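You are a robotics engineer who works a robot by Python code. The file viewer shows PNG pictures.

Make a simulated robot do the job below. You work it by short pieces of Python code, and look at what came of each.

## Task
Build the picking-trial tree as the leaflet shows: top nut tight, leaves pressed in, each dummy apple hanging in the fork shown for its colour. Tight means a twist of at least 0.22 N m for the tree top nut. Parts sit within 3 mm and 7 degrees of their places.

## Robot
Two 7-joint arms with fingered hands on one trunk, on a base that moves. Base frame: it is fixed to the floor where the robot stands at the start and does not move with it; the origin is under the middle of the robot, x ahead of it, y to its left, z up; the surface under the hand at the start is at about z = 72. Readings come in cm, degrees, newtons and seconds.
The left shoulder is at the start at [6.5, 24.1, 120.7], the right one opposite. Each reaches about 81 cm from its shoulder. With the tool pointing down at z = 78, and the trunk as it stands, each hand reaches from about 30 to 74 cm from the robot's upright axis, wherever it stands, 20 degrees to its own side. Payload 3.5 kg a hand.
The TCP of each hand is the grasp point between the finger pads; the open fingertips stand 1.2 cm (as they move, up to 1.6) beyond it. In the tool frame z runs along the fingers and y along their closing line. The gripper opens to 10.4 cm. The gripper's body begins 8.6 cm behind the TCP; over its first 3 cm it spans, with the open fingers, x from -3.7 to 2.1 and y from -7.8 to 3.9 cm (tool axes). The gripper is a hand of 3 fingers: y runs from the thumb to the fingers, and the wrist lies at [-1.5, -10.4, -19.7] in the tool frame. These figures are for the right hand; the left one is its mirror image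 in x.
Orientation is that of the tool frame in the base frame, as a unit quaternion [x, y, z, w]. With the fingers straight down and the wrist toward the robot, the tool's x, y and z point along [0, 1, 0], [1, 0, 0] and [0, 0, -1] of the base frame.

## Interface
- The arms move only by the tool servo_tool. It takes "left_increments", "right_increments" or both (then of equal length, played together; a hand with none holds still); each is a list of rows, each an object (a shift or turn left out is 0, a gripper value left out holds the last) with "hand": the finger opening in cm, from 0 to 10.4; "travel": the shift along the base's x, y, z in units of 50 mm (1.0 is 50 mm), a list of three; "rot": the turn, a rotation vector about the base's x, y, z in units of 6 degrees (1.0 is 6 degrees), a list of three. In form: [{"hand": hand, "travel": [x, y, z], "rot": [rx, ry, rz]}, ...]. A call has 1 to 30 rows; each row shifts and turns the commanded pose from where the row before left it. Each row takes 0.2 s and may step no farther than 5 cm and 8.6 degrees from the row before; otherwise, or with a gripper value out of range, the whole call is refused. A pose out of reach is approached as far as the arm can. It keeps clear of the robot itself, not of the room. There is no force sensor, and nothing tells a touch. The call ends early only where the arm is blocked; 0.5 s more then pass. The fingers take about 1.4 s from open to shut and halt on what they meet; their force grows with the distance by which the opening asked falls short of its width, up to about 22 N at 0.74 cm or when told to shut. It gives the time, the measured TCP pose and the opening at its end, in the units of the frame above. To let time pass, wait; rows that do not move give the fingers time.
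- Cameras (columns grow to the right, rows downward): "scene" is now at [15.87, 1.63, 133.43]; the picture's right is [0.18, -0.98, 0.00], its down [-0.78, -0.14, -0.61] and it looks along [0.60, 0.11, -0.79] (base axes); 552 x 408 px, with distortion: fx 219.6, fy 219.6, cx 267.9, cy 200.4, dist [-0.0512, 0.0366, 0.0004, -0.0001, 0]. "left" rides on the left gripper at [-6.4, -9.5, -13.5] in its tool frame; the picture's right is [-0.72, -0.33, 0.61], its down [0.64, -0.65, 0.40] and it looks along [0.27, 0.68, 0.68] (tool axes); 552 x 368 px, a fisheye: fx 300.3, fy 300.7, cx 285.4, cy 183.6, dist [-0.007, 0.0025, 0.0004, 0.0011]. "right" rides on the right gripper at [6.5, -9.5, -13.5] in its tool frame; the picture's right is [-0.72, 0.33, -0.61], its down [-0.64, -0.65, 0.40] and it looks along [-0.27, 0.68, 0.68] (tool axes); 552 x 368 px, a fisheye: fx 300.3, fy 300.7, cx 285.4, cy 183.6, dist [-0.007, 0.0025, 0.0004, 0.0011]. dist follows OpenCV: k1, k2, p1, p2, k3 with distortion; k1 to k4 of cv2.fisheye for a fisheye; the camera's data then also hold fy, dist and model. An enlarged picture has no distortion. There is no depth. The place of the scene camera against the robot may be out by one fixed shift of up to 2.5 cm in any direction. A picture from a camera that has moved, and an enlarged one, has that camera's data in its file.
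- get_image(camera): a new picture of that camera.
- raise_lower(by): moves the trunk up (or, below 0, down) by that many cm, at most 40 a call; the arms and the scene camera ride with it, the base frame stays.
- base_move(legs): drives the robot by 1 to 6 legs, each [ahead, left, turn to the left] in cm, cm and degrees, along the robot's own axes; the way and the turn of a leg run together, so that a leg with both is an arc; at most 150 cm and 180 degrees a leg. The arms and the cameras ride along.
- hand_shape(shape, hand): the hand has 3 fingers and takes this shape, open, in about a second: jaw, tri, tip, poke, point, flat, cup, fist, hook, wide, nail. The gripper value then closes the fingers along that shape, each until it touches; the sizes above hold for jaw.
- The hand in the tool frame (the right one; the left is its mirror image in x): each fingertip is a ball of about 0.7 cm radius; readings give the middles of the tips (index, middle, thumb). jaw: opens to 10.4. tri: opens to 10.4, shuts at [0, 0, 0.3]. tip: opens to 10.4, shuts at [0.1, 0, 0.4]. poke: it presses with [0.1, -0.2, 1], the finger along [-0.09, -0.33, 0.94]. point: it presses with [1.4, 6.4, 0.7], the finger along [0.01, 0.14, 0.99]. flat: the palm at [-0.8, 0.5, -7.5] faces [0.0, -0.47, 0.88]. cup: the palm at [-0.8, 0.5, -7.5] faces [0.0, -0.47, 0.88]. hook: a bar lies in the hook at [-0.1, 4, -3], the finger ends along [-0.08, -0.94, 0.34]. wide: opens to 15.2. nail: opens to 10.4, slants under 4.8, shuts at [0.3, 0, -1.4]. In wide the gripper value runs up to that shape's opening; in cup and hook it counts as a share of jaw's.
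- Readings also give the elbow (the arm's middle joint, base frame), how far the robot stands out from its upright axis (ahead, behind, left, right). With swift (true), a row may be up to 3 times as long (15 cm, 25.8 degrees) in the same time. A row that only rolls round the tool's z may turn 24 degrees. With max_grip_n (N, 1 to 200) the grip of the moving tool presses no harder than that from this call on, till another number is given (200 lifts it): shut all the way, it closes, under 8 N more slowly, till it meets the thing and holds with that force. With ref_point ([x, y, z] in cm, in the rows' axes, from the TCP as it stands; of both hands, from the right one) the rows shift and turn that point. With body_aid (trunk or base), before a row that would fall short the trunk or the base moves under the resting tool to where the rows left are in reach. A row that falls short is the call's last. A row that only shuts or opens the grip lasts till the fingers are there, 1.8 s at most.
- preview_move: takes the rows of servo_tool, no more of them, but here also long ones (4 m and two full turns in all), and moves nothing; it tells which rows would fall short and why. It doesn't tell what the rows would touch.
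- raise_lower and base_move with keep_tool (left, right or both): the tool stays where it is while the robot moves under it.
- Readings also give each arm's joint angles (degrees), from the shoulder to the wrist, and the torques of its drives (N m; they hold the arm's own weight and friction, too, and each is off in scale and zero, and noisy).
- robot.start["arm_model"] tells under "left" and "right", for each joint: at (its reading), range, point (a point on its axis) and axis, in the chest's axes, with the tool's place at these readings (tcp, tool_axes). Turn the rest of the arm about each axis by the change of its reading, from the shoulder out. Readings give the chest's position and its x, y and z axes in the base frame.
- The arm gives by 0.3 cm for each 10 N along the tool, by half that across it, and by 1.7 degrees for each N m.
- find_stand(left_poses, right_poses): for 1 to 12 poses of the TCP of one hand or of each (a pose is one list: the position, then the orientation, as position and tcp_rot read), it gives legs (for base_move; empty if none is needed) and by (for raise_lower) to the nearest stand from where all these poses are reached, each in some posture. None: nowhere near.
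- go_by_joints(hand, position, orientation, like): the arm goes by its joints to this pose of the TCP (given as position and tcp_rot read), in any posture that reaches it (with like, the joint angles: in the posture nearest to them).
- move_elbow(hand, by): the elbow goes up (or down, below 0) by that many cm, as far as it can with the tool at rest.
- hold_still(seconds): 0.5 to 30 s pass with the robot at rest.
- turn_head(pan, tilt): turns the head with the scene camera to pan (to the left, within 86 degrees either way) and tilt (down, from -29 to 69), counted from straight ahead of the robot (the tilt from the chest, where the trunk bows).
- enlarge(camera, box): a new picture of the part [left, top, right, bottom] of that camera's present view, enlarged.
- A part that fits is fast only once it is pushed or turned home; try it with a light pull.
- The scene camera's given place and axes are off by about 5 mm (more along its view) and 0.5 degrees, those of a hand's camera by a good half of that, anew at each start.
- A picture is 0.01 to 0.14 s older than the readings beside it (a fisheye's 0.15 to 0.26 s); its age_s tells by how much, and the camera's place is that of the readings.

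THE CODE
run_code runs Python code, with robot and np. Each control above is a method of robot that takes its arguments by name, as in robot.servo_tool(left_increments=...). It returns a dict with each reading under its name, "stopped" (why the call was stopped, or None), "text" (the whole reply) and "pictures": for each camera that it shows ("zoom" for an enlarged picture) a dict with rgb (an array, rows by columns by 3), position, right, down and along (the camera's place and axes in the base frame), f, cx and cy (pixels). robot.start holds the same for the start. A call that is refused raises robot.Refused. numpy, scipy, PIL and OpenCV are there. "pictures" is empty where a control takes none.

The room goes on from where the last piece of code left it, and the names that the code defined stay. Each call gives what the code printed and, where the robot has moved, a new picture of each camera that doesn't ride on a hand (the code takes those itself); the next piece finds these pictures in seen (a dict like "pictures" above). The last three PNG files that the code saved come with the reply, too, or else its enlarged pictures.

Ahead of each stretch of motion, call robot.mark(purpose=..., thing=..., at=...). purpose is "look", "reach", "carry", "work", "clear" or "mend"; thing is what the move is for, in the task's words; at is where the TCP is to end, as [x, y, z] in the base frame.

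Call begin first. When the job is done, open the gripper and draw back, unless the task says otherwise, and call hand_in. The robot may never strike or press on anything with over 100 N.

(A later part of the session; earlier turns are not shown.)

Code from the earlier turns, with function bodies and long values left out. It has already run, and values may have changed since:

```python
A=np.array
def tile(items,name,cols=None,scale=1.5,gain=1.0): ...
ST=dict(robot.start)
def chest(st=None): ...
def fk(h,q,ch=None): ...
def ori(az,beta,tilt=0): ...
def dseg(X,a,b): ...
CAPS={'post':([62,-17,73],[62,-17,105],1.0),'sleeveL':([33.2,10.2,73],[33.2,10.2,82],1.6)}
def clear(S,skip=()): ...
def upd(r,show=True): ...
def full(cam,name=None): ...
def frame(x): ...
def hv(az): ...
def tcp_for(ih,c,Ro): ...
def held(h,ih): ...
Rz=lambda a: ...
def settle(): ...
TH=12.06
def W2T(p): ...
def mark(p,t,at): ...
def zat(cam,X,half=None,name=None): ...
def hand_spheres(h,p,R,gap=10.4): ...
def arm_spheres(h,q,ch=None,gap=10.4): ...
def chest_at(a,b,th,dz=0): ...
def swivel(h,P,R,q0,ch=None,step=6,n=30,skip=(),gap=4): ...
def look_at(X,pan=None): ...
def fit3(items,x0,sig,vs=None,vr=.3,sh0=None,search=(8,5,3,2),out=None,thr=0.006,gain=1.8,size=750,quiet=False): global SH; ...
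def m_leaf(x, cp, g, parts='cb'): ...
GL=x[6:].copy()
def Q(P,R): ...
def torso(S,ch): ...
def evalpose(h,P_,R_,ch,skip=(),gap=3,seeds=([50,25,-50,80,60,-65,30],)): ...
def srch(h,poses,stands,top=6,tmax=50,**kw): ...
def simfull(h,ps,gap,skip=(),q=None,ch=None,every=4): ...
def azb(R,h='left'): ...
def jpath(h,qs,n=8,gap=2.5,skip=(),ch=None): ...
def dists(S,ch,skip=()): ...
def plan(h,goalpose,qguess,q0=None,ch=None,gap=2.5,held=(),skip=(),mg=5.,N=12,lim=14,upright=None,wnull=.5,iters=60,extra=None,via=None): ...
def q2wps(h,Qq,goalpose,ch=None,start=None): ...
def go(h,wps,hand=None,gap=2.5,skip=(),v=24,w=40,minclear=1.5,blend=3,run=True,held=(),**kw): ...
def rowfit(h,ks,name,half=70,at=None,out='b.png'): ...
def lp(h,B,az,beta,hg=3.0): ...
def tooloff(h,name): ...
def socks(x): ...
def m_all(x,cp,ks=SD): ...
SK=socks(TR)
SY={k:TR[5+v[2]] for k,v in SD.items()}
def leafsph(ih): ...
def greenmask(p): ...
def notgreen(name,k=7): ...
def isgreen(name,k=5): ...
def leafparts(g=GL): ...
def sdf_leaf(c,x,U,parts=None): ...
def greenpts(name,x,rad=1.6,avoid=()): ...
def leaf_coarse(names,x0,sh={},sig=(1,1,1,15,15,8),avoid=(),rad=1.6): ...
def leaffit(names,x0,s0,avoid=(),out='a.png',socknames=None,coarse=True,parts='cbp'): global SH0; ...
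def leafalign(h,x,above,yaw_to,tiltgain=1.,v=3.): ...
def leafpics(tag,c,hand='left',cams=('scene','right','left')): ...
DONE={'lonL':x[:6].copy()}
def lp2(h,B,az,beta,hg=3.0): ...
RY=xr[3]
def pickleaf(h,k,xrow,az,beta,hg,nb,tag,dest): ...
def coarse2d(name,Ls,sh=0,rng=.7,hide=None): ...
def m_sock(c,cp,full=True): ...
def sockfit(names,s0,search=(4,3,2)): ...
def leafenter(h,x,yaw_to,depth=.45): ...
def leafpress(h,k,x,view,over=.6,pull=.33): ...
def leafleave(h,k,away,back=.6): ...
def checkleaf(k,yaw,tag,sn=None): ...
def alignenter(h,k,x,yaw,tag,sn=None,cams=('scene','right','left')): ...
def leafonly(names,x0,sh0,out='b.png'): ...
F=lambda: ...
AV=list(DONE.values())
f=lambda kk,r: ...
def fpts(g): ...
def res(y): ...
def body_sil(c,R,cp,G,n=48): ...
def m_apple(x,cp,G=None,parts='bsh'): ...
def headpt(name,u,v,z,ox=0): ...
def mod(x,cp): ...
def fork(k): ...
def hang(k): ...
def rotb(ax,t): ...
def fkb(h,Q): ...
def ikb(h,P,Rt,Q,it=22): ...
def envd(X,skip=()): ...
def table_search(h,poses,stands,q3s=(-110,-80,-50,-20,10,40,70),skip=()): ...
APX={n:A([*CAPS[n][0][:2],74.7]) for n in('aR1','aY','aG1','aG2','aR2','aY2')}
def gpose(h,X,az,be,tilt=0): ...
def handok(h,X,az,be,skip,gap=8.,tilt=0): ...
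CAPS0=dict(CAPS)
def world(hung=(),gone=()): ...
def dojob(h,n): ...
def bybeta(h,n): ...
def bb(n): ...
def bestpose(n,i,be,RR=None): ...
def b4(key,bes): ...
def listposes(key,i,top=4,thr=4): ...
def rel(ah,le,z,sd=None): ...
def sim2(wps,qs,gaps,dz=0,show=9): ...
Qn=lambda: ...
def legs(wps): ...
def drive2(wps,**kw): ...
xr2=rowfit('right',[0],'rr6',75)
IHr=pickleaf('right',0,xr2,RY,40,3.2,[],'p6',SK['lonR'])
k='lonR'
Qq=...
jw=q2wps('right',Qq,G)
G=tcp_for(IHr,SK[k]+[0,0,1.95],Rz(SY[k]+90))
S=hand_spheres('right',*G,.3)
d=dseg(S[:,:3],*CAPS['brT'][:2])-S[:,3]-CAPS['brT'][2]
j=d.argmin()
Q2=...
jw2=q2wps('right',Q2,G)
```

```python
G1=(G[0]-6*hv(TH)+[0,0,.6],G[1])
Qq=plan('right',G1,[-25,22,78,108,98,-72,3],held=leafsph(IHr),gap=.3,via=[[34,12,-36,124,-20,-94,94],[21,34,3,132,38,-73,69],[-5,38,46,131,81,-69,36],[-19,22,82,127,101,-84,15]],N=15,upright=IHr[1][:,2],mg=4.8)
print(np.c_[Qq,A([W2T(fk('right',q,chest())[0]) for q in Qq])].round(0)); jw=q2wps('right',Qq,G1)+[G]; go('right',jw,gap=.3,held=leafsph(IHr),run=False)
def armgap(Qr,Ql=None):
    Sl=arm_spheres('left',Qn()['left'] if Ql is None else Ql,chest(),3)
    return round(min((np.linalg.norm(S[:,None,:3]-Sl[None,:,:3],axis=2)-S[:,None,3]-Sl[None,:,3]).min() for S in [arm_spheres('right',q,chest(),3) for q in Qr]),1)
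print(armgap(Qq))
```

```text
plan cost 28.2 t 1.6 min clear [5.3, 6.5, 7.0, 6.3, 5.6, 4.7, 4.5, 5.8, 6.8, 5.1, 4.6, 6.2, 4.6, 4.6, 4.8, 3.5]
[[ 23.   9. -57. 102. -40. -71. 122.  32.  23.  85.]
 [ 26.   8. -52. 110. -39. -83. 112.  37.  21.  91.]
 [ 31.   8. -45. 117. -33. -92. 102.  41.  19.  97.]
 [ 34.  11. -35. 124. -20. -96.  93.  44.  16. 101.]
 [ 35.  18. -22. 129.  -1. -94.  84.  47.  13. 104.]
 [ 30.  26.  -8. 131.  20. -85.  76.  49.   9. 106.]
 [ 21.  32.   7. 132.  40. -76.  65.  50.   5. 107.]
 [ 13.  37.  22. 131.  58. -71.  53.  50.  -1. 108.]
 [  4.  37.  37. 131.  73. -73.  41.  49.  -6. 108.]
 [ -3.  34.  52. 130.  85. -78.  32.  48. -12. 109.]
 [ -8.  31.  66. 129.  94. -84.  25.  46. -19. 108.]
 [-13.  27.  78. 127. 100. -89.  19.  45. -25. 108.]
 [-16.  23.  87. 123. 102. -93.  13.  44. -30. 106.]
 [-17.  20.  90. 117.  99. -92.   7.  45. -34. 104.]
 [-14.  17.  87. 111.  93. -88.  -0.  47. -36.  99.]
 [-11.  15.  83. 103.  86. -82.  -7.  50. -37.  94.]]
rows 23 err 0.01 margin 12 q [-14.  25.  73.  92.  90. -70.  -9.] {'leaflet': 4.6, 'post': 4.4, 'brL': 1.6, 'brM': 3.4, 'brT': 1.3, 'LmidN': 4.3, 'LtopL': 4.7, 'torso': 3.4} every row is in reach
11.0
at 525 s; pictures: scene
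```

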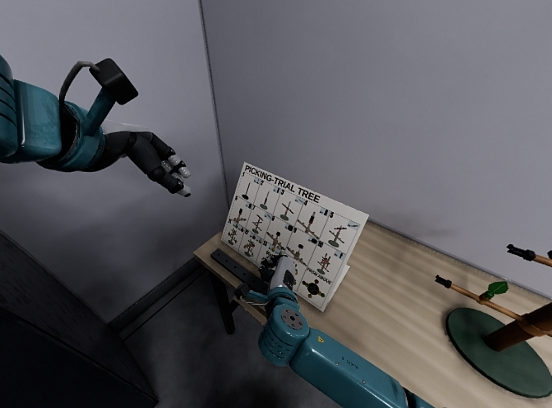

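```python
look_at(SK[k]+[0,3,3]); settle()
zat('scene',SK[k],14,'s6s'); SH0={}; s_,sh=sockfit(['s6s'],SK[k]); print(sh)
assert np.linalg.norm(sh['scene'])<.6
go('right',jw,gap=.3,held=leafsph(IHr),minclear=1.1); settle()
N=leafpics('t6',SK[k]+[0,0,3.0],cams=('scene','right')); SH0={'scene':sh['scene']}
x=leaffit(N,held('right',IHr),SK[k],avoid=AV); print(ST['right_fingertips'])
```

```text
head [-62.0, 37.0]
{'scene': array([ 0.15,  0.54, -0.06])}
rows 23 err 0.01 margin 12 q [-14.  25.  73.  92.  90. -70.  -9.] {'leaflet': 4.6, 'post': 4.4, 'brL': 1.6, 'brM': 3.4, 'brT': 1.3, 'LmidN': 4.3, 'LtopL': 4.7, 'torso': 3.4} every row is in reach
right at [ 56.55 -36.88  93.31] err [0.09 0.17 0.16] [ 0. -0. -0.] gap 0.0 q [-10.  24.  74.  92.  87. -73.  -8.] t 532.4
fit [63.274, -24.344, 89.399, -24.967, 27.198, 96.792, 63.355, -24.146, 87.409]
  sd [0.029, 0.024, 0.03, 0.383, 0.657, 1.26, 0.02, 0.02, 0.02] inl ['8/10', '11/16', '26/32', '30/32'] {'right': [-0.09, 0.15, 0.01, 0.0, -0.06, -0.02], 'scene': [-0.1, 0.63, 0.16, -0.09, -0.06, 0.0]}
peg tip - socket [-0.57 -0.65  1.11] collar over socket 1.99 tilt [-25.   27.2] yaw 96.8
[[0.42, 0.6, 0.29], [-1.06, 0.39, 0.34], [-0.04, -0.6, 0.26]]
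at 533 s; pictures: scene, a.png
```

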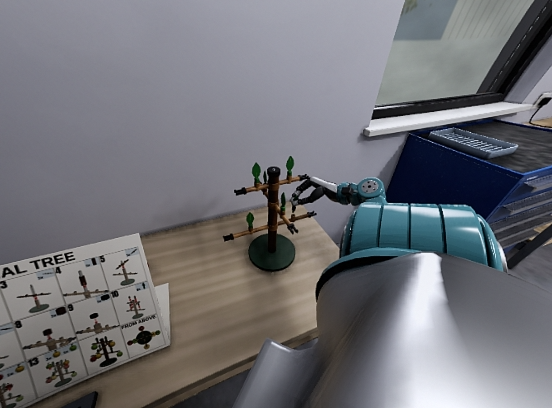

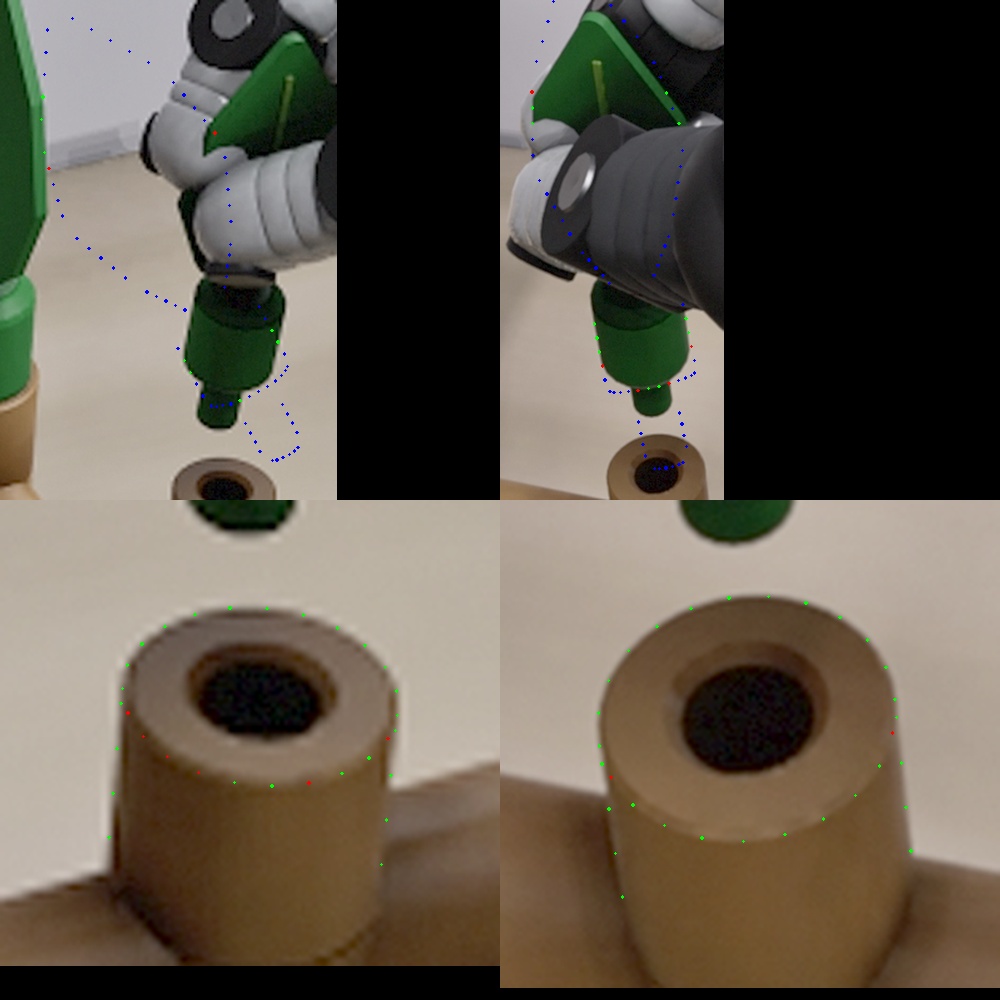

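```python
x0=A(held('right',IHr)); print(x0)
x=leaffit(N,[*(SK[k]+[0,0,2.1]),7,0,103],SK[k],coarse=False)
```

```text
[ 63.48 -23.98  89.5   -0.02   0.03 102.92]
fit [63.569, -24.085, 89.599, 2.302, -5.299, 105.326, 63.355, -24.146, 87.408]
  sd [0.027, 0.022, 0.027, 0.249, 0.362, 2.964, 0.02, 0.02, 0.02] inl ['25/30', '35/41', '28/32', '30/32'] {'right': [-0.09, 0.14, 0.02, 0.08, 0.09, 0.02], 'scene': [-0.22, 0.67, 0.25, -0.17, -0.25, -0.03]}
peg tip - socket [0.32 0.1  1.1 ] collar over socket 2.19 tilt [ 2.3 -5.3] yaw 105.3
at 533 s; pictures: a.png
```

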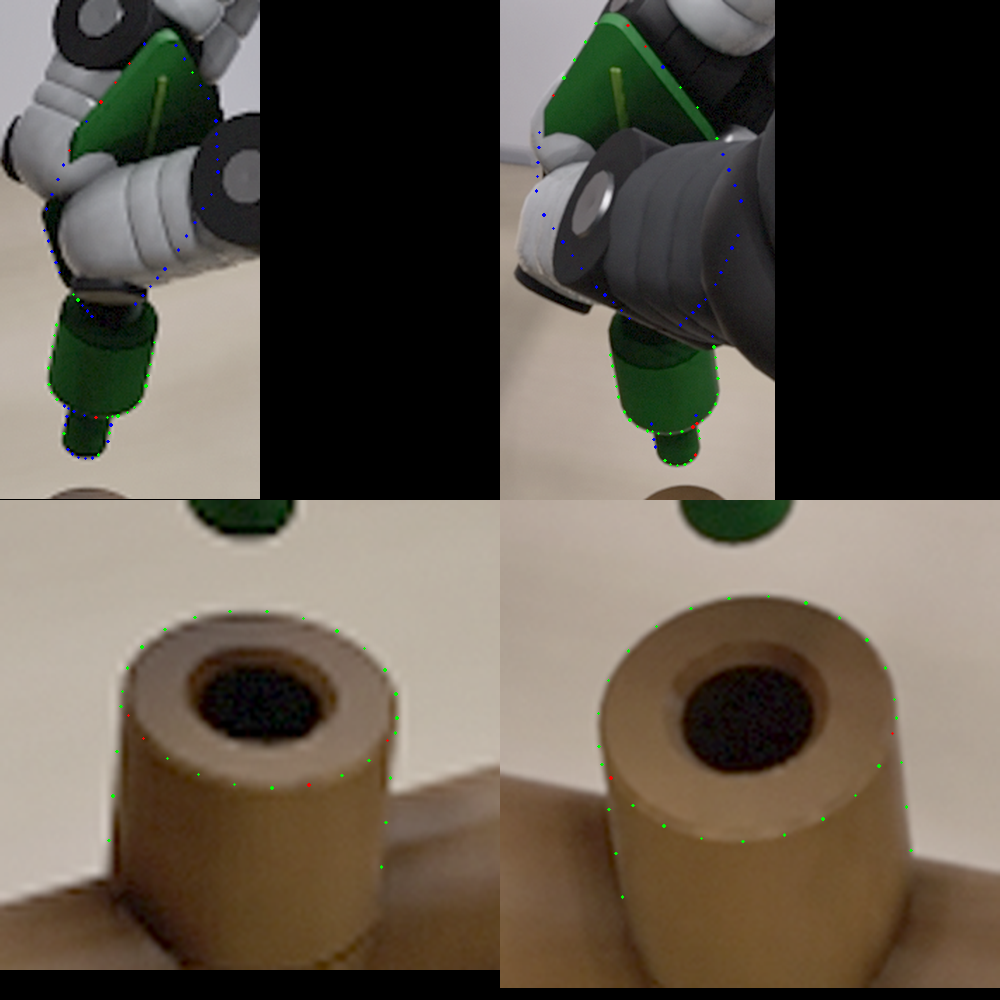

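```python
x[5]=104; xg=leafalign('right',x,.42,103)
N=leafpics('t6a',SK[k]+[0,0,2.8],cams=('scene','right')); x=leaffit(N,xg,SK[k],coarse=False)
```

```text
right at [ 63.13 -24.1   92.6 ] gap 0.0 tq [-0.8, 10.43, 3.04, 5.55, 0.58, 0.65, 0.15]
fit [63.298, -24.075, 88.958, 0.276, 0.207, 99.011, 63.354, -24.146, 87.41]
  sd [0.024, 0.021, 0.025, 0.209, 0.267, 1.057, 0.02, 0.02, 0.02] inl ['33/37', '41/45', '25/27', '24/27'] {'right': [0.06, 0.24, -0.06, 0.32, 0.0, -0.01], 'scene': [-0.16, 0.66, 0.18, -0.27, -0.14, 0.01]}
peg tip - socket [-0.06  0.08  0.45] collar over socket 1.55 tilt [0.3 0.2] yaw 99.0
at 534 s; pictures: scene, a.png
```

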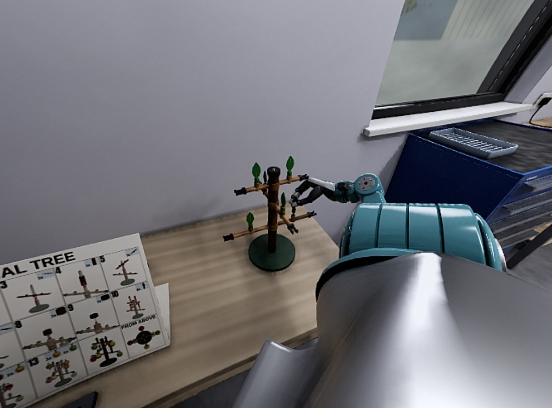

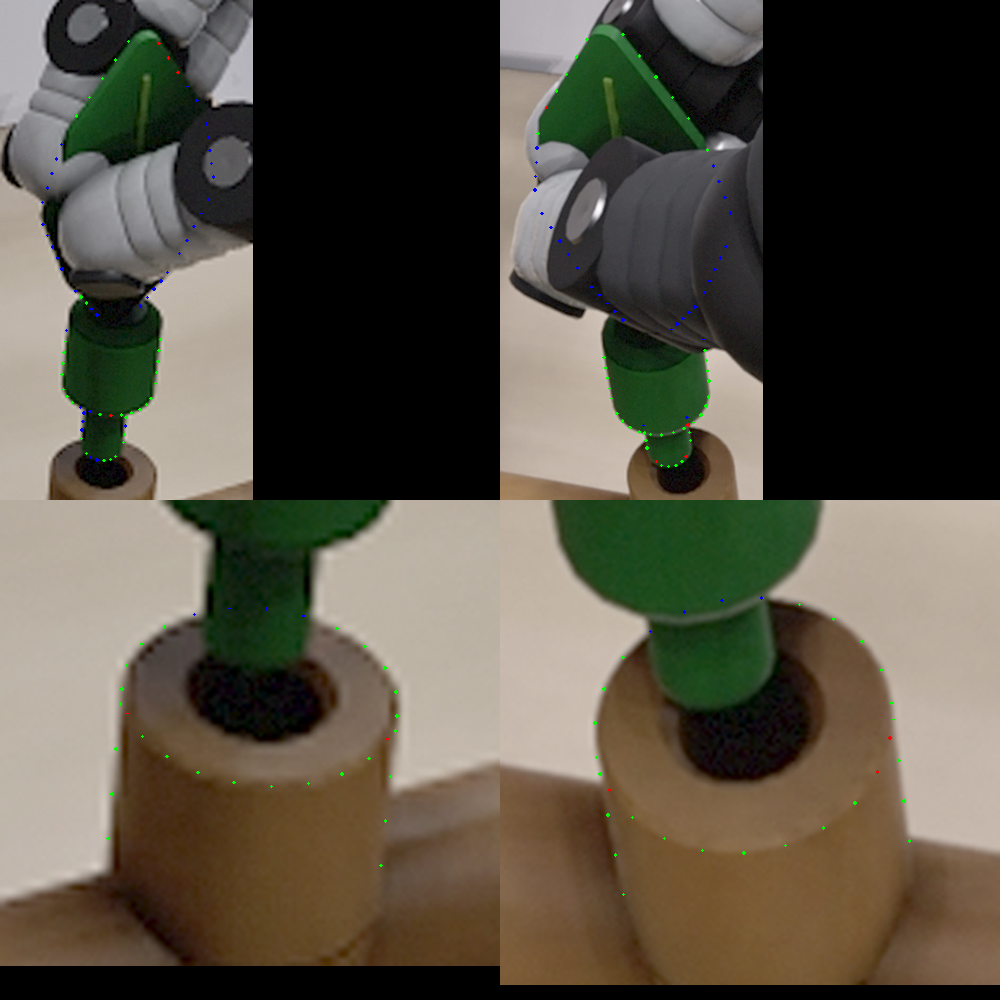

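```python
x[5]=100; xg=leafenter('right',x,103)
N=leafpics('t6b',SK[k]+[0,0,2.4],cams=('scene','right'))
def leaffit2(names,x0,s0,parts='cb',out='a.png'):
    global SH0
    its=[(n,lambda x,cp:m_leaf(x[:6],cp,GL,parts),notgreen(n)) for n in names]+[(n,lambda x,cp:m_sock(x[6:9],cp),isgreen(n)) for n in names]
    x=fit3(its,[*x0,*s0],[.3,.3,.3,4,4,6,.02,.02,.02],vs={'scene':.2,'right':.2,'left':.2},vr=.25,sh0=SH0,out=out,search=(9,6,4,3,2),size=500); SH0={k:v.copy() for k,v in SH.items()}
    c,R=frame(x); print('peg tip - socket',(c-R[:,2]*GL[11]-x[6:9]).round(3),'collar over socket',round(c[2]-x[8],2),'tilt',x[3:5].round(1),'yaw',round(x[5],1)); return x
x=leaffit2(N,xg,SK[k])
```

```text
right at [ 63.16 -24.24  91.6 ] gap 0.0 tq [-0.58, 10.38, 2.39, 4.54, 0.38, 0.43, -0.05]
fit [63.355, -24.171, 88.067, 0.673, -0.156, 102.328, 63.353, -24.144, 87.41]
  sd [0.023, 0.021, 0.026, 0.227, 0.285, 1.038, 0.02, 0.02, 0.02] inl ['23/28', '31/32', '22/26', '13/23'] {'right': [0.2, 0.2, -0.08, 0.17, -0.06, -0.0], 'scene': [-0.18, 0.64, 0.2, -0.19, 0.03, -0.0]}
peg tip - socket [ 0.01 -0.01 -0.44] collar over socket 0.66 tilt [ 0.7 -0.2] yaw 102.3
at 536 s; pictures: scene, a.png
```

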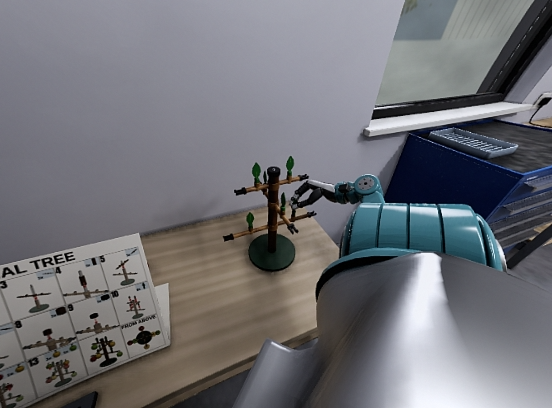

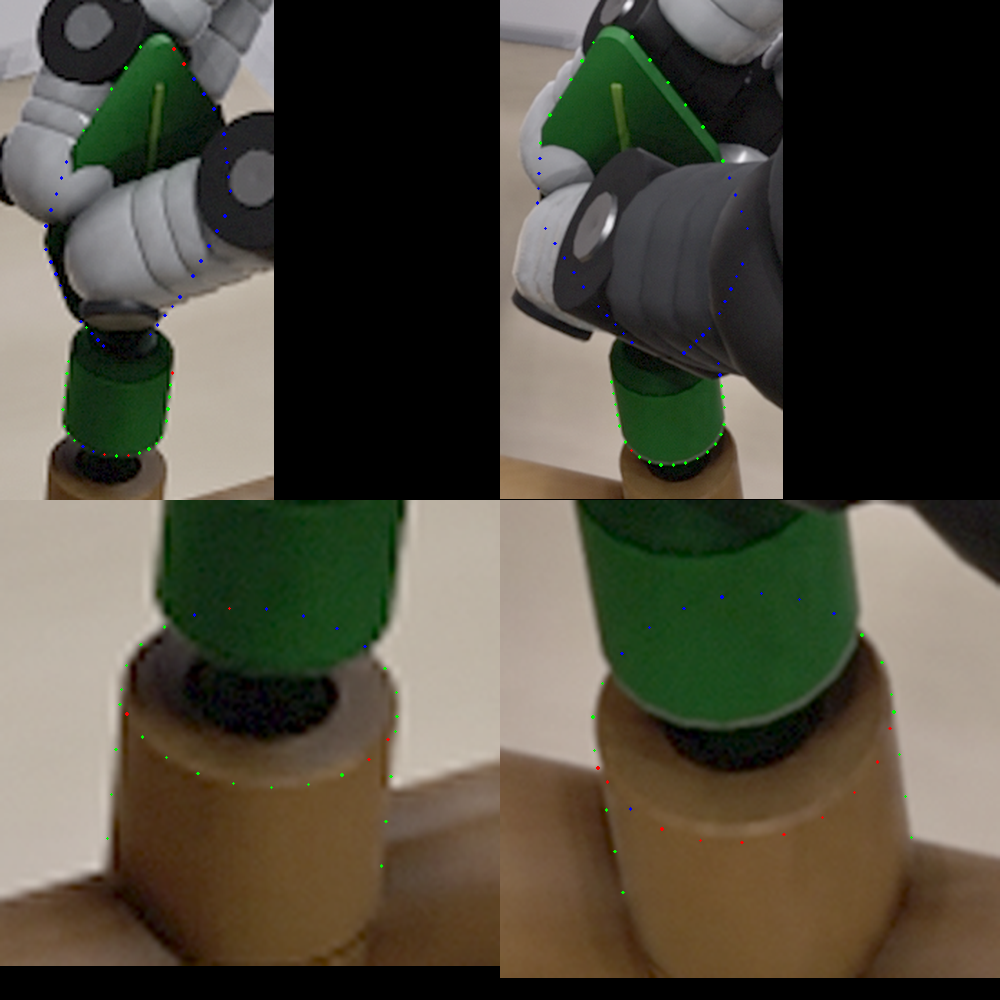

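```python
F=leafpress('right',k,x,'right',over=.55,pull=.25)
N=leafpics('t6c',SK[k]+[0,0,2.4],cams=('scene','right')); x=leaffit2(N,[*SK[k],0,0,102.5],SK[k],out='b.png')
```

```text
right at [ 63.29 -24.23  90.91] gap 0.0 tq [-1.41, 7.26, 0.53, 2.0, -1.0, -0.12, -0.28]
[ 0.77  1.65 -9.33 -0.02  0.06 -0.03] [1.22 1.26 0.83 0.1  0.09 0.21]
right at [ 63.21 -24.26  91.  ] gap 0.0 tq [-0.64, 11.18, 3.81, 5.57, 0.88, 0.55, 0.11]
[ 0.81  0.81  2.24 -0.01  0.01  0.09] [1.21 1.26 0.84 0.1  0.09 0.2 ]
fit [63.345, -24.139, 87.336, -0.693, -0.391, 100.475, 63.355, -24.146, 87.412]
  sd [0.023, 0.021, 0.028, 0.25, 0.293, 1.218, 0.02, 0.02, 0.02] inl ['18/26', '15/20', '16/23', '8/15'] {'right': [0.2, 0.29, -0.22, 0.16, 0.03, 0.01], 'scene': [-0.23, 0.65, 0.17, -0.14, -0.06, -0.01]}
peg tip - socket [-0.   -0.01 -1.18] collar over socket -0.08 tilt [-0.7 -0.4] yaw 100.5
at 539 s; pictures: scene, a.png, b.png
```

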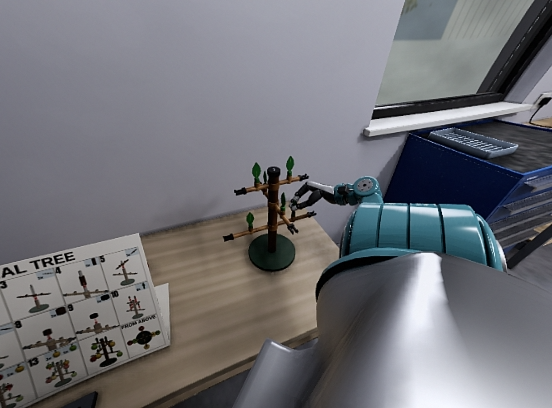

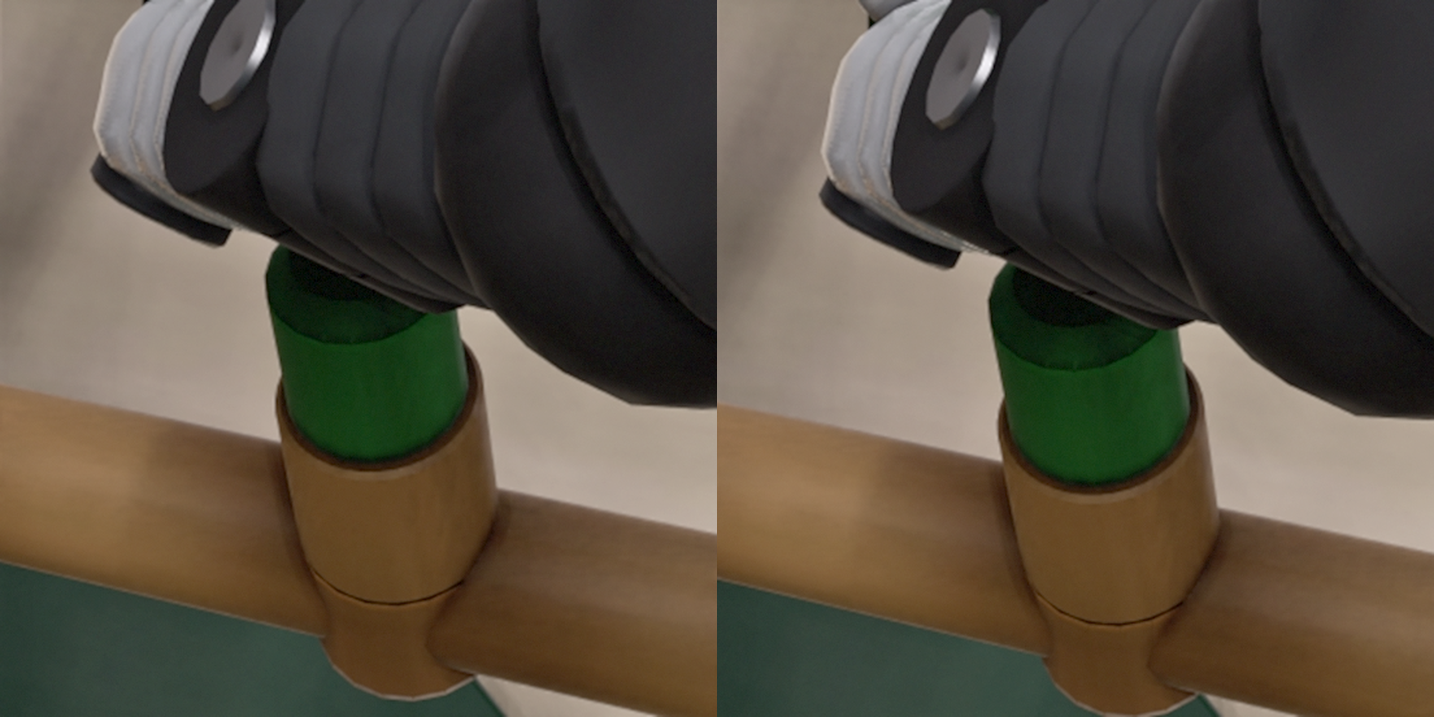

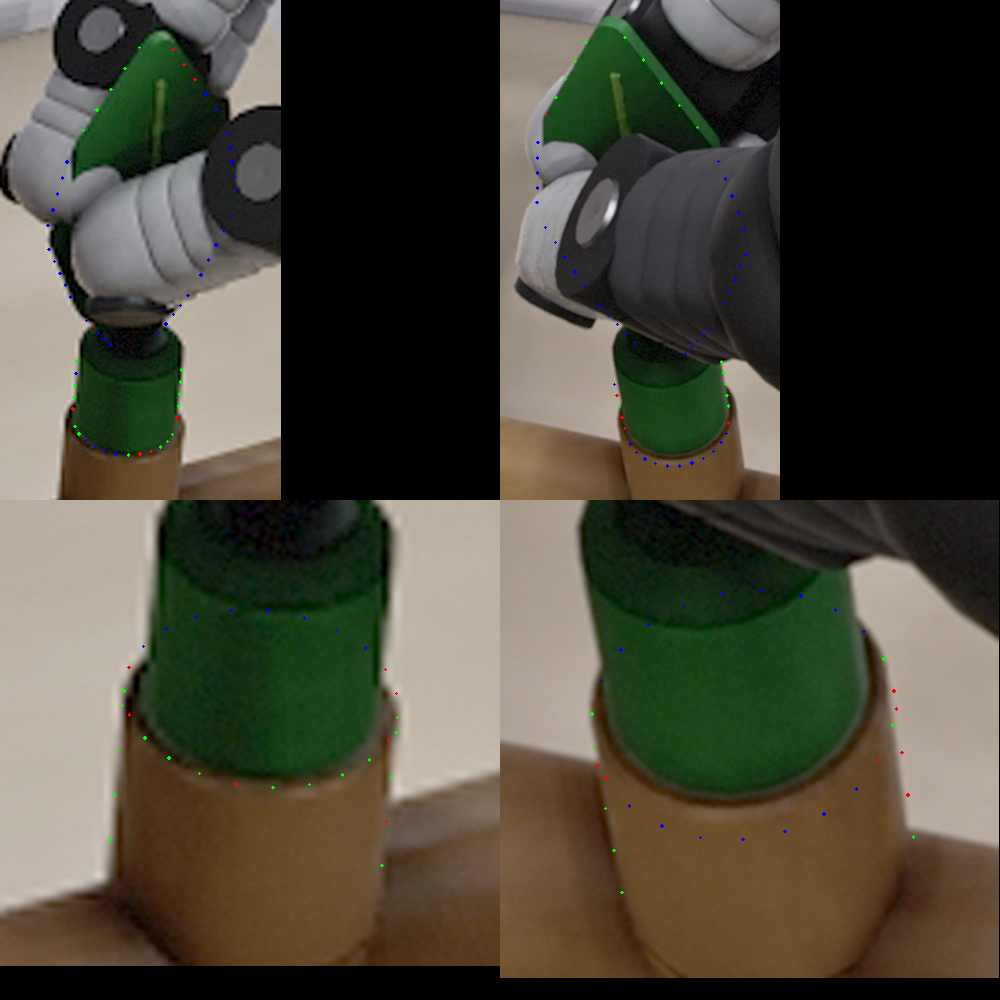

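```python
CAPS0['LlonR']=(SK['lonR']+[0,0,1],SK['lonR']+[0,0,5],1.1); world()
STS3=[(a_,b_,t_,z_) for a_ in(10,13.5) for b_ in(2,8,14,20) for t_ in(30,38,46,54) for z_ in(-6,-1)]
n='aG1'; X=APX[n]; L=[(az,be) for be in (58,66,75,84) for az in range(80,166,10) if handok('right',X,az,be,(n,))>.8]; print(L)
S,QB=table_search('right',[gpose('right',X,az,be) for az,be in L],STS3,skip=(n,),q3s=(-120,-105,-90,-75,-60,-40,-20,0))
for i in np.argsort(-S.max(1))[:12]:
    j=S[i].argmax(); print(STS3[i],L[j],S[i,j].round(1),QB[i,j].round(0),round(handok('right',X,*L[j],(n,)),1))
```

```text
[(90, 58), (100, 58), (110, 58), (100, 66), (110, 66), (120, 66), (130, 66), (110, 75), (120, 75), (130, 75), (140, 75), (120, 84), (130, 84), (140, 84), (150, 84)]
(13.5, 2, 54, -6) (130, 66) 7.1 [  79.   54. -105.   99.   23.  -34.  108.] 1.0
(13.5, 8, 54, -6) (130, 66) 7.0 [  88.   62. -120.  108.   11.  -32.  122.] 1.0
(13.5, 14, 54, -6) (140, 75) 6.8 [  88.   71. -120.  115.   17.  -31.   99.] 1.0
(13.5, 8, 46, -6) (130, 66) 6.8 [  90.   49. -120.  101.   17.  -30.  117.] 1.0
(13.5, 14, 46, -6) (140, 75) 6.7 [  90.   58. -120.  108.   24.  -30.   95.] 1.0
(13.5, 8, 54, -1) (140, 75) 6.6 [  81.   53. -120.   96.   15.  -27.  108.] 1.0
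(13.5, 14, 54, -1) (140, 75) 6.6 [  79.   63. -120.  104.    7.  -27.  110.] 1.0
(13.5, 2, 46, -6) (140, 75) 6.6 [  93.   36. -120.   88.   37.  -29.   94.] 1.0
(13.5, 2, 54, -1) (140, 75) 6.5 [  73.   46. -105.   85.   30.  -29.   89.] 1.0
(13.5, 20, 54, -6) (140, 75) 6.5 [  85.   82. -120.  120.   12.  -27.   96.] 1.0
(13.5, 20, 54, -1) (140, 75) 6.4 [  75.   73. -120.  109.   -3.  -24.  113.] 1.0
(13.5, 20, 46, -6) (140, 75) 6.4 [  88.   69. -120.  115.   20.  -28.   91.] 1.0
at 539 s; pictures: none, as the robot has not moved
```

```python
S1=(13.5,10,43,-5); ch1=chest_at(*S1)
def show(h,G,q0,ch,gap=8,skip=(),n=5,step=8):
    for t in swivel(h,*G,q0,ch,step=step,n=n):
        S=arm_spheres(h,t[0],ch,gap); c=clear(S[32:],skip); print('  ',t[0].round(0),round(t[1]),W2T(t[2]).round(0),{k_:v for k_,v in c.items() if v<9},round(torso(np.vstack([S[:-20],S[-20::2]]),ch),1))
for az,be in((130,70),(120,66)):
    Gp=gpose('right',APX['aG1'],az,be); print(az,be,clear(hand_spheres('right',*Gp,8),('aG1',)))
    show('right',Gp,[80,48,-110,97,22,-30,105],ch1,skip=('aG1',))
for dz,db in((31,-6),(38,-10)):
    print('up',dz); show('right',(Gp[0]+[0,0,dz]+db*hv(TH+90),ori(TH+120,66)),[100,48,-110,110,22,-60,125],ch1)
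```

```text
130 70 {'leaflet': 4.6, 'table': 1.4, 'wall': 11.7, 'post': 43.9, 'aR1': 7.6, 'aY': 1.3, 'aG2': 4.4, 'aR2': 3.6, 'brL': 29.8, 'brM': 44.2, 'aY2': 67.0, 'brT': 35.0, 'rack': 26.7, 'LlonL': 37.2, 'LmidF': 44.3, 'LmidN': 46.1, 'LtopR': 50.6, 'LtopL': 41.0, 'LlonR': 52.0}
   [ 51.  47. -68. 100.  30. -45.  72.] 44 [61. -7. 99.] {'leaflet': 4.1, 'aR1': 7.6, 'aY': 2.2, 'aR2': 8.9, 'brT': 5.7} 22.8
   [ 59.  49. -79. 100.  29. -42.  79.] 44 [ 63.  -6. 102.] {'leaflet': 4.6, 'aR1': 7.6, 'aY': 2.2, 'aR2': 8.9, 'brT': 6.6} 23.3
   [ 67.  49. -90. 100.  28. -39.  87.] 44 [ 64.  -5. 104.] {'leaflet': 4.6, 'aR1': 7.6, 'aY': 2.2, 'aR2': 8.9, 'brT': 7.9} 23.6
   [  75.   49. -101.  100.   26.  -37.   95.] 44 [ 65.  -4. 106.] {'leaflet': 4.6, 'aR1': 7.6, 'aY': 2.2, 'aR2': 8.9} 23.8
   [  82.   47. -111.  100.   23.  -35.  104.] 36 [ 65.  -3. 108.] {'leaflet': 4.6, 'aR1': 7.6, 'aY': 2.2, 'aR2': 8.9} 23.9
   [  89.   45. -121.  100.   20.  -32.  113.] 26 [ 66.  -1. 110.] {'leaflet': 4.6, 'aR1': 7.6, 'aY': 2.2, 'aR2': 8.9} 24.0
   [  95.   42. -130.  100.   15.  -31.  123.] 17 [ 66.   0. 112.] {'leaflet': 4.6, 'aR1': 7.6, 'aY': 2.2, 'aR2': 8.9} 24.0
   [ 100.   38. -138.  100.   10.  -30.  134.] 9 [ 66.   2. 114.] {'leaflet': 4.6, 'aR1': 7.6, 'aY': 2.2, 'aR2': 8.9} 23.9
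   [ 104.   34. -145.  100.    4.  -29.  146.] 2 [ 66.   4. 115.] {'leaflet': 4.6, 'aR1': 7.6, 'aY': 2.2, 'aR2': 8.9} 23.6
120 66 {'leaflet': 4.4, 'table': 1.4, 'wall': 11.4, 'post': 43.3, 'aR1': 6.9, 'aY': 1.7, 'aG2': 5.3, 'aR2': 4.1, 'brL': 29.0, 'brM': 43.8, 'aY2': 65.9, 'brT': 34.5, 'rack': 26.6, 'LlonL': 36.6, 'LmidF': 43.9, 'LmidN': 45.4, 'LtopR': 50.2, 'LtopL': 40.6, 'LlonR': 51.5}
   [ 43.  45. -60. 102.  22. -50.  82.] 42 [60. -7. 97.] {'leaflet': 3.1, 'table': 8.9, 'aR1': 6.9, 'aY': 1.7, 'brL': 6.6, 'brT': 5.1, 'LlonL': 8.5} 21.4
   [ 51.  48. -71. 102.  21. -47.  90.] 42 [ 61.  -7. 100.] {'leaflet': 3.5, 'table': 8.9, 'aR1': 6.9, 'aY': 1.7, 'brT': 5.5} 22.0
   [ 59.  49. -82. 102.  20. -45.  98.] 42 [ 63.  -6. 102.] {'leaflet': 4.0, 'table': 8.9, 'aR1': 6.9, 'aY': 1.7, 'brT': 6.5} 22.3
   [ 68.  49. -93. 102.  19. -43. 106.] 42 [ 64.  -5. 104.] {'leaflet': 4.4, 'table': 8.9, 'aR1': 6.9, 'aY': 1.7, 'brT': 8.0} 22.6
   [  76.   48. -104.  102.   17.  -42.  114.] 42 [ 65.  -4. 106.] {'leaflet': 4.4, 'table': 8.9, 'aR1': 6.9, 'aY': 1.7} 22.8
   [  83.   47. -114.  102.   15.  -40.  123.] 33 [ 65.  -3. 108.] {'leaflet': 4.4, 'table': 8.9, 'aR1': 6.9, 'aY': 1.7} 22.9
   [  90.   44. -124.  102.   12.  -39.  132.] 23 [ 66.  -1. 110.] {'leaflet': 4.4, 'table': 8.9, 'aR1': 6.9, 'aY': 1.7} 23.0
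   [  96.   40. -134.  102.    9.  -37.  142.] 13 [ 66.   1. 112.] {'leaflet': 4.4, 'table': 8.9, 'aR1': 6.9, 'aY': 1.7} 23.0
   [ 102.   36. -142.  102.    5.  -37.  153.] 5 [ 66.   3. 114.] {'leaflet': 4.4, 'table': 8.9, 'aR1': 6.9, 'aY': 1.7} 22.9
up 31
   [ 89.  66. -60. 127.  68. -77.  81.] 17 [ 65. -12. 114.] {'LtopL': 8.5} 18.2
   [ 98.  68. -72. 127.  70. -73.  83.] 17 [ 64. -13. 116.] {'LtopL': 8.8} 18.2
   [109.  69. -83. 127.  71. -69.  84.] 17 [ 64. -13. 118.] {} 18.2
   [119.  69. -95. 127.  72. -65.  85.] 17 [ 64. -13. 120.] {} 18.2
   [ 129.   68. -107.  127.   73.  -62.   87.] 17 [ 63. -14. 122.] {} 18.2
   [ 139.   66. -118.  127.   74.  -57.   88.] 17 [ 63. -14. 124.] {} 18.2
   [ 148.   64. -129.  127.   75.  -52.   90.] 17 [ 62. -14. 126.] {} 18.2
   [ 157.   60. -140.  127.   77.  -46.   92.] 7 [ 61. -13. 129.] {} 18.2
up 38
   [ 97.  70. -54. 126.  81. -85.  76.] 18 [ 64. -14. 117.] {'LtopL': 7.9} 19.0
   [107.  72. -66. 126.  83. -81.  76.] 18 [ 63. -15. 118.] {'LtopL': 8.0} 19.0
   [117.  73. -77. 126.  84. -77.  77.] 18 [ 63. -16. 120.] {'LtopL': 8.3} 19.0
   [128.  73. -89. 126.  86. -74.  77.] 18 [ 62. -16. 121.] {'LtopL': 8.8} 19.0
   [ 138.   73. -101.  126.   87.  -71.   77.] 18 [ 62. -17. 122.] {} 19.0
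   [ 148.   72. -112.  126.   89.  -67.   77.] 18 [ 61. -17. 124.] {} 19.0
   [ 158.   70. -124.  126.   90.  -63.   77.] 12 [ 60. -17. 125.] {} 19.0
   [ 168.   68. -135.  126.   92.  -59.   77.] 2 [ 59. -18. 127.] {} 19.0
at 539 s; pictures: none, as the robot has not moved
```

```python
away=hv(SY[k]-90)*5.5+[0,0,1.8]
leafleave('right',k,away,back=.45); settle()
N=leafpics('c6',SK[k]+[0,0,2.6],cams=('scene','right')); xc=leaffit2(N,[*SK[k],0,0,102],SK[k],out='b.png'); DONE[k]=xc[:6].copy()
qU=A([112,69,-87,127,71,-68,84.]); GU=fk('right',qU,chest())[:2]; print(W2T(GU[0]),azb(GU[1],'right'))
Qq=plan('right',GU,qU,gap=3,N=12,via=[[0,50,50,115,95,-75,10],[50,72,-15,127,90,-72,45]]); print(np.c_[Qq,A([W2T(fk('right',q,chest())[0]) for q in Qq]),A([W2T(fk('right',q,chest())[2][3]) for q in Qq])].round(0)); print(armgap(Qq))
sim2([S1[:3]],{'right':Qq[-1],'left':Qn()['left']},{'right':8,'left':3})
```

```text
right at [ 63.29 -24.21  91.03] gap 0.0 tq [-0.14, 8.9, 1.9, 3.14, -0.03, 0.34, -0.17]
gap 2.92 [[0.62, 2.13, 0.41], [-1.01, 2.17, 0.4], [0.04, -2.32, 0.35]] p [ 63.23 -24.16  90.64]
right at [ 64.53 -29.67  92.64] gap 2.93 tq [-0.79, 11.71, 2.81, 5.52, 0.7, 0.51, 0.06]
fit [63.385, -24.158, 87.242, -0.642, 0.176, 100.232, 63.355, -24.145, 87.413]
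  sd [0.022, 0.021, 0.023, 0.223, 0.232, 0.349, 0.02, 0.02, 0.02] inl ['43/58', '49/62', '13/19', '16/22'] {'right': [0.1, 0.32, -0.35, 0.33, 0.13, 0.1], 'scene': [-0.21, 0.64, 0.08, -0.19, -0.16, -0.1]}
peg tip - socket [ 0.03 -0.03 -1.27] collar over socket -0.17 tilt [-0.6  0.2] yaw 100.2
[ 45.97   4.83 112.28] (117, 66, 3)
plan cost 18.8 t 9.1 min clear [3.7, 4.9, 4.7, 5.5, 5.0, 4.9, 4.9, 5.0, 5.0, 6.8, 8.6, 6.8, 5.1]
[[ -13.   34.   77.   77.   90.  -80.  -13.   57.  -43.   93.   21.  -44.   98.]
 [ -12.   38.   84.   68.   97.  -84.   -2.   57.  -46.   98.   23.  -44.   99.]
 [ -10.   42.   87.   60.  105.  -88.    8.   58.  -47.  103.   25.  -45.  100.]
 [  -4.   46.   85.   56.  111.  -93.   17.   58.  -45.  108.   27.  -44.  101.]
 [   4.   49.   77.   55.  116.  -97.   24.   59.  -40.  112.   30.  -43.  102.]
 [  11.   53.   66.   56.  119. -100.   30.   60.  -35.  115.   33.  -42.  104.]
 [  17.   56.   52.   60.  120. -101.   35.   59.  -29.  116.   35.  -41.  106.]
 [  24.   60.   37.   66.  118. -101.   39.   58.  -22.  117.   37.  -41.  108.]
 [  31.   63.   22.   75.  114.  -99.   43.   56.  -16.  116.   38.  -40.  110.]
 [  40.   65.    8.   87.  107.  -96.   49.   54.  -10.  115.   40.  -39.  111.]
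 [  50.   63.   -5.  100.   95.  -93.   56.   52.   -5.  114.   41.  -37.  112.]
 [  58.   59.  -16.  114.   79.  -93.   64.   49.    0.  113.   42.  -34.  112.]
 [  63.   52.  -27.  127.   60.  -95.   72.   46.    5.  112.   43.  -30.  111.]]
26.8
right {'post': 3.7, 'brT': 3.0, 'LmidN': 3.8, 'LtopR': 6.4, 'LtopL': -0.4} tcp [ 65.  27. 112.] elbow [ 64.  -8. 111.]
left {} tcp [ 38.  51. 115.] elbow [ -2.  59. 132.]
at 543 s; pictures: scene, b.png
```

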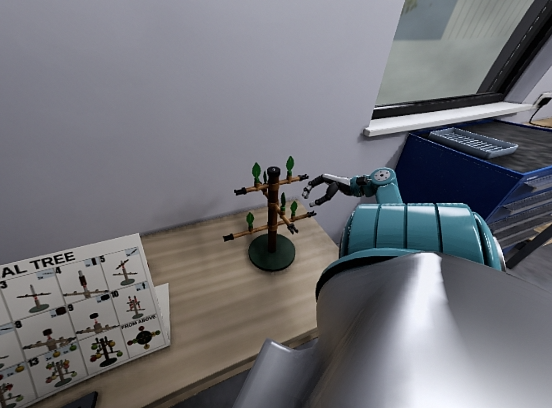

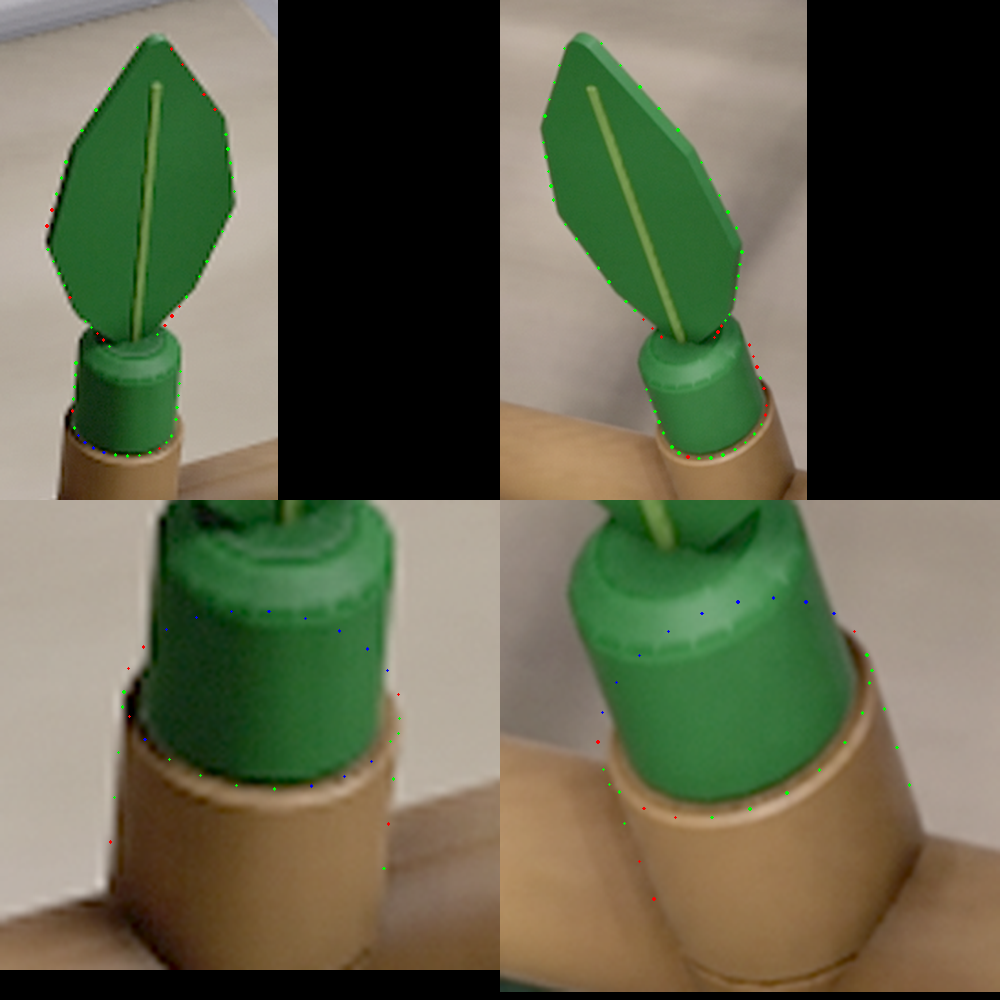

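```python
Gp=gpose('right',APX['aG1'],125,68); mark('reach','green dummy apple',Gp[0])
jw=q2wps('right',Qq,GU); go('right',jw,gap=3,minclear=2.); print(ST['right_elbow'])
upd(robot.move_elbow(hand='right',by=float(120.5-ST['right_elbow'][2]))); print(Qn(),ST['right_elbow'])
sim2([S1[:3]],Qn(),{'right':8,'left':3},show=12)
sim2([(0,2,42),S1[:3]],Qn(),{'right':8,'left':3},show=12)
```

```text
rows 26 err 0.02 margin 15 q [ 65.  54. -30. 127.  61. -93.  73.] {'brT': 4.2, 'LtopR': 4.3, 'LlonR': 3.9} every row is in reach
right at [ 45.94   4.73 112.18] err [-0.   -0.11 -0.1 ] [-0.2 -0.1 -0.1] gap 2.9 q [ 64.  53. -28. 127.  61. -94.  72.] t 549.0
[48.52, -20.78, 111.74]
{'right': array([ 93.1,  67.3, -65.7, 126.9,  68.5, -75.1,  81.2]), 'left': array([ 137. ,   53.7, -108.6,  134.1,   71.4,  -64.5,  118.7])} [49.31, -25.53, 119.98]
right {'post': 8.7, 'brT': 11.9, 'LmidN': 11.7, 'LtopR': 8.4, 'LtopL': 5.2} tcp [ 65.  27. 112.] elbow [ 64. -13. 120.]
left {} tcp [ 38.  51. 115.] elbow [ -2.  59. 132.]
right {'post': 10.4, 'brT': 11.9, 'LtopR': 10.1, 'LtopL': 6.3} tcp [ 65.  27. 112.] elbow [ 64. -13. 120.]
left {} tcp [ 38.  51. 115.] elbow [ -2.  59. 132.]
at 550 s; pictures: scene
```

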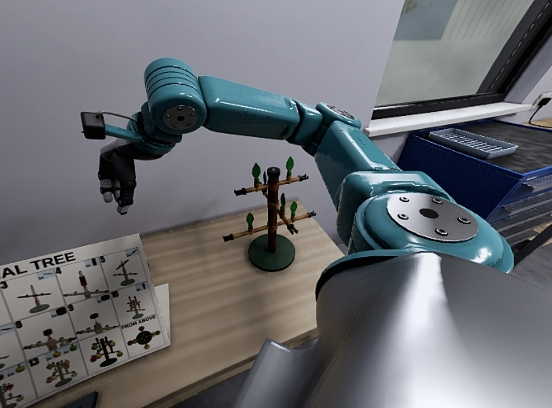

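```python
drive2([S1[:3]]); settle()
a=zat('right',APX['aG1']+[0,0,2],60,'rG0'); 
try: b=zat('left',APX['aG1']+[0,0,2],50,'lG0')
except Exception as e: print(e); b=a
tile([full('right'),full('left'),a,b],'a.png',cols=2,scale=1.2,gain=1.3)
```

```text
STOPPED: stopped in leg 1: the robot was blocked (the scanner: something stands in an arm's way); the commanded pose is now the measured one
t: 554.2
left_position: [16.27, 37.4, 115.16]
left_tcp_rot: [0.145, 0.95, -0.042, 0.275]
left_finger_gap: 2.94
left_shape: jaw
left_fingertips: [[-0.66, 2.24, 0.42], [1.16, 2.2, 0.45], [0.02, -2.26, 0.25]]
left_joint angles: [137.0, 53.8, -108.6, 134.1, 71.4, -64.5, 118.7]
left_joint torques: [8.98, -2.51, 4.89, -2.23, -0.64, 0.22, -0.03]
left_elbow: [-24.81, 39.28, 132.2]
right_position: [46.4, 18.76, 112.14]
right_tcp_rot: [0.409, 0.888, 0.108, -0.18]
right_finger_gap: 2.9
right_shape: jaw
right_fingertips: [[0.62, 2.13, 0.41], [-1.01, 2.17, 0.4], [0.04, -2.32, 0.35]]
right_joint angles: [93.0, 67.3, -65.5, 126.9, 68.5, -75.1, 81.2]
right_joint torques: [9.4, 0.93, 6.04, -0.15, -0.56, 0.63, 0.04]
right_elbow: [52.05, -20.81, 120.37]
trunk travel left (down, up): [-29.8, 45.6]
robot x, y, heading: [-1.18, -7.15, 53.3]
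stands out: [54.5, 24.0, 53.6, 57.8]
chest position: [1.66, -3.34, 120.42]
chest axes: [[0.5958, 0.7928, -0.1286], [-0.7994, 0.6008, 0.0], [0.0772, 0.1028, 0.9917]]
head pan, tilt: [-62.0, 36.9]
stopped in leg 1: the robot was blocked (the scanner: something stands in an arm's way); the commanded pose is now the measured one
stand [-2.6 -6.7 41.2 -0.5] stopped in leg 1: the robot was blocked (the scanner: something stands in an arm's way); the commanded pose is now the measured one t 554.2
at 555 s; pictures: scene, a.png
```

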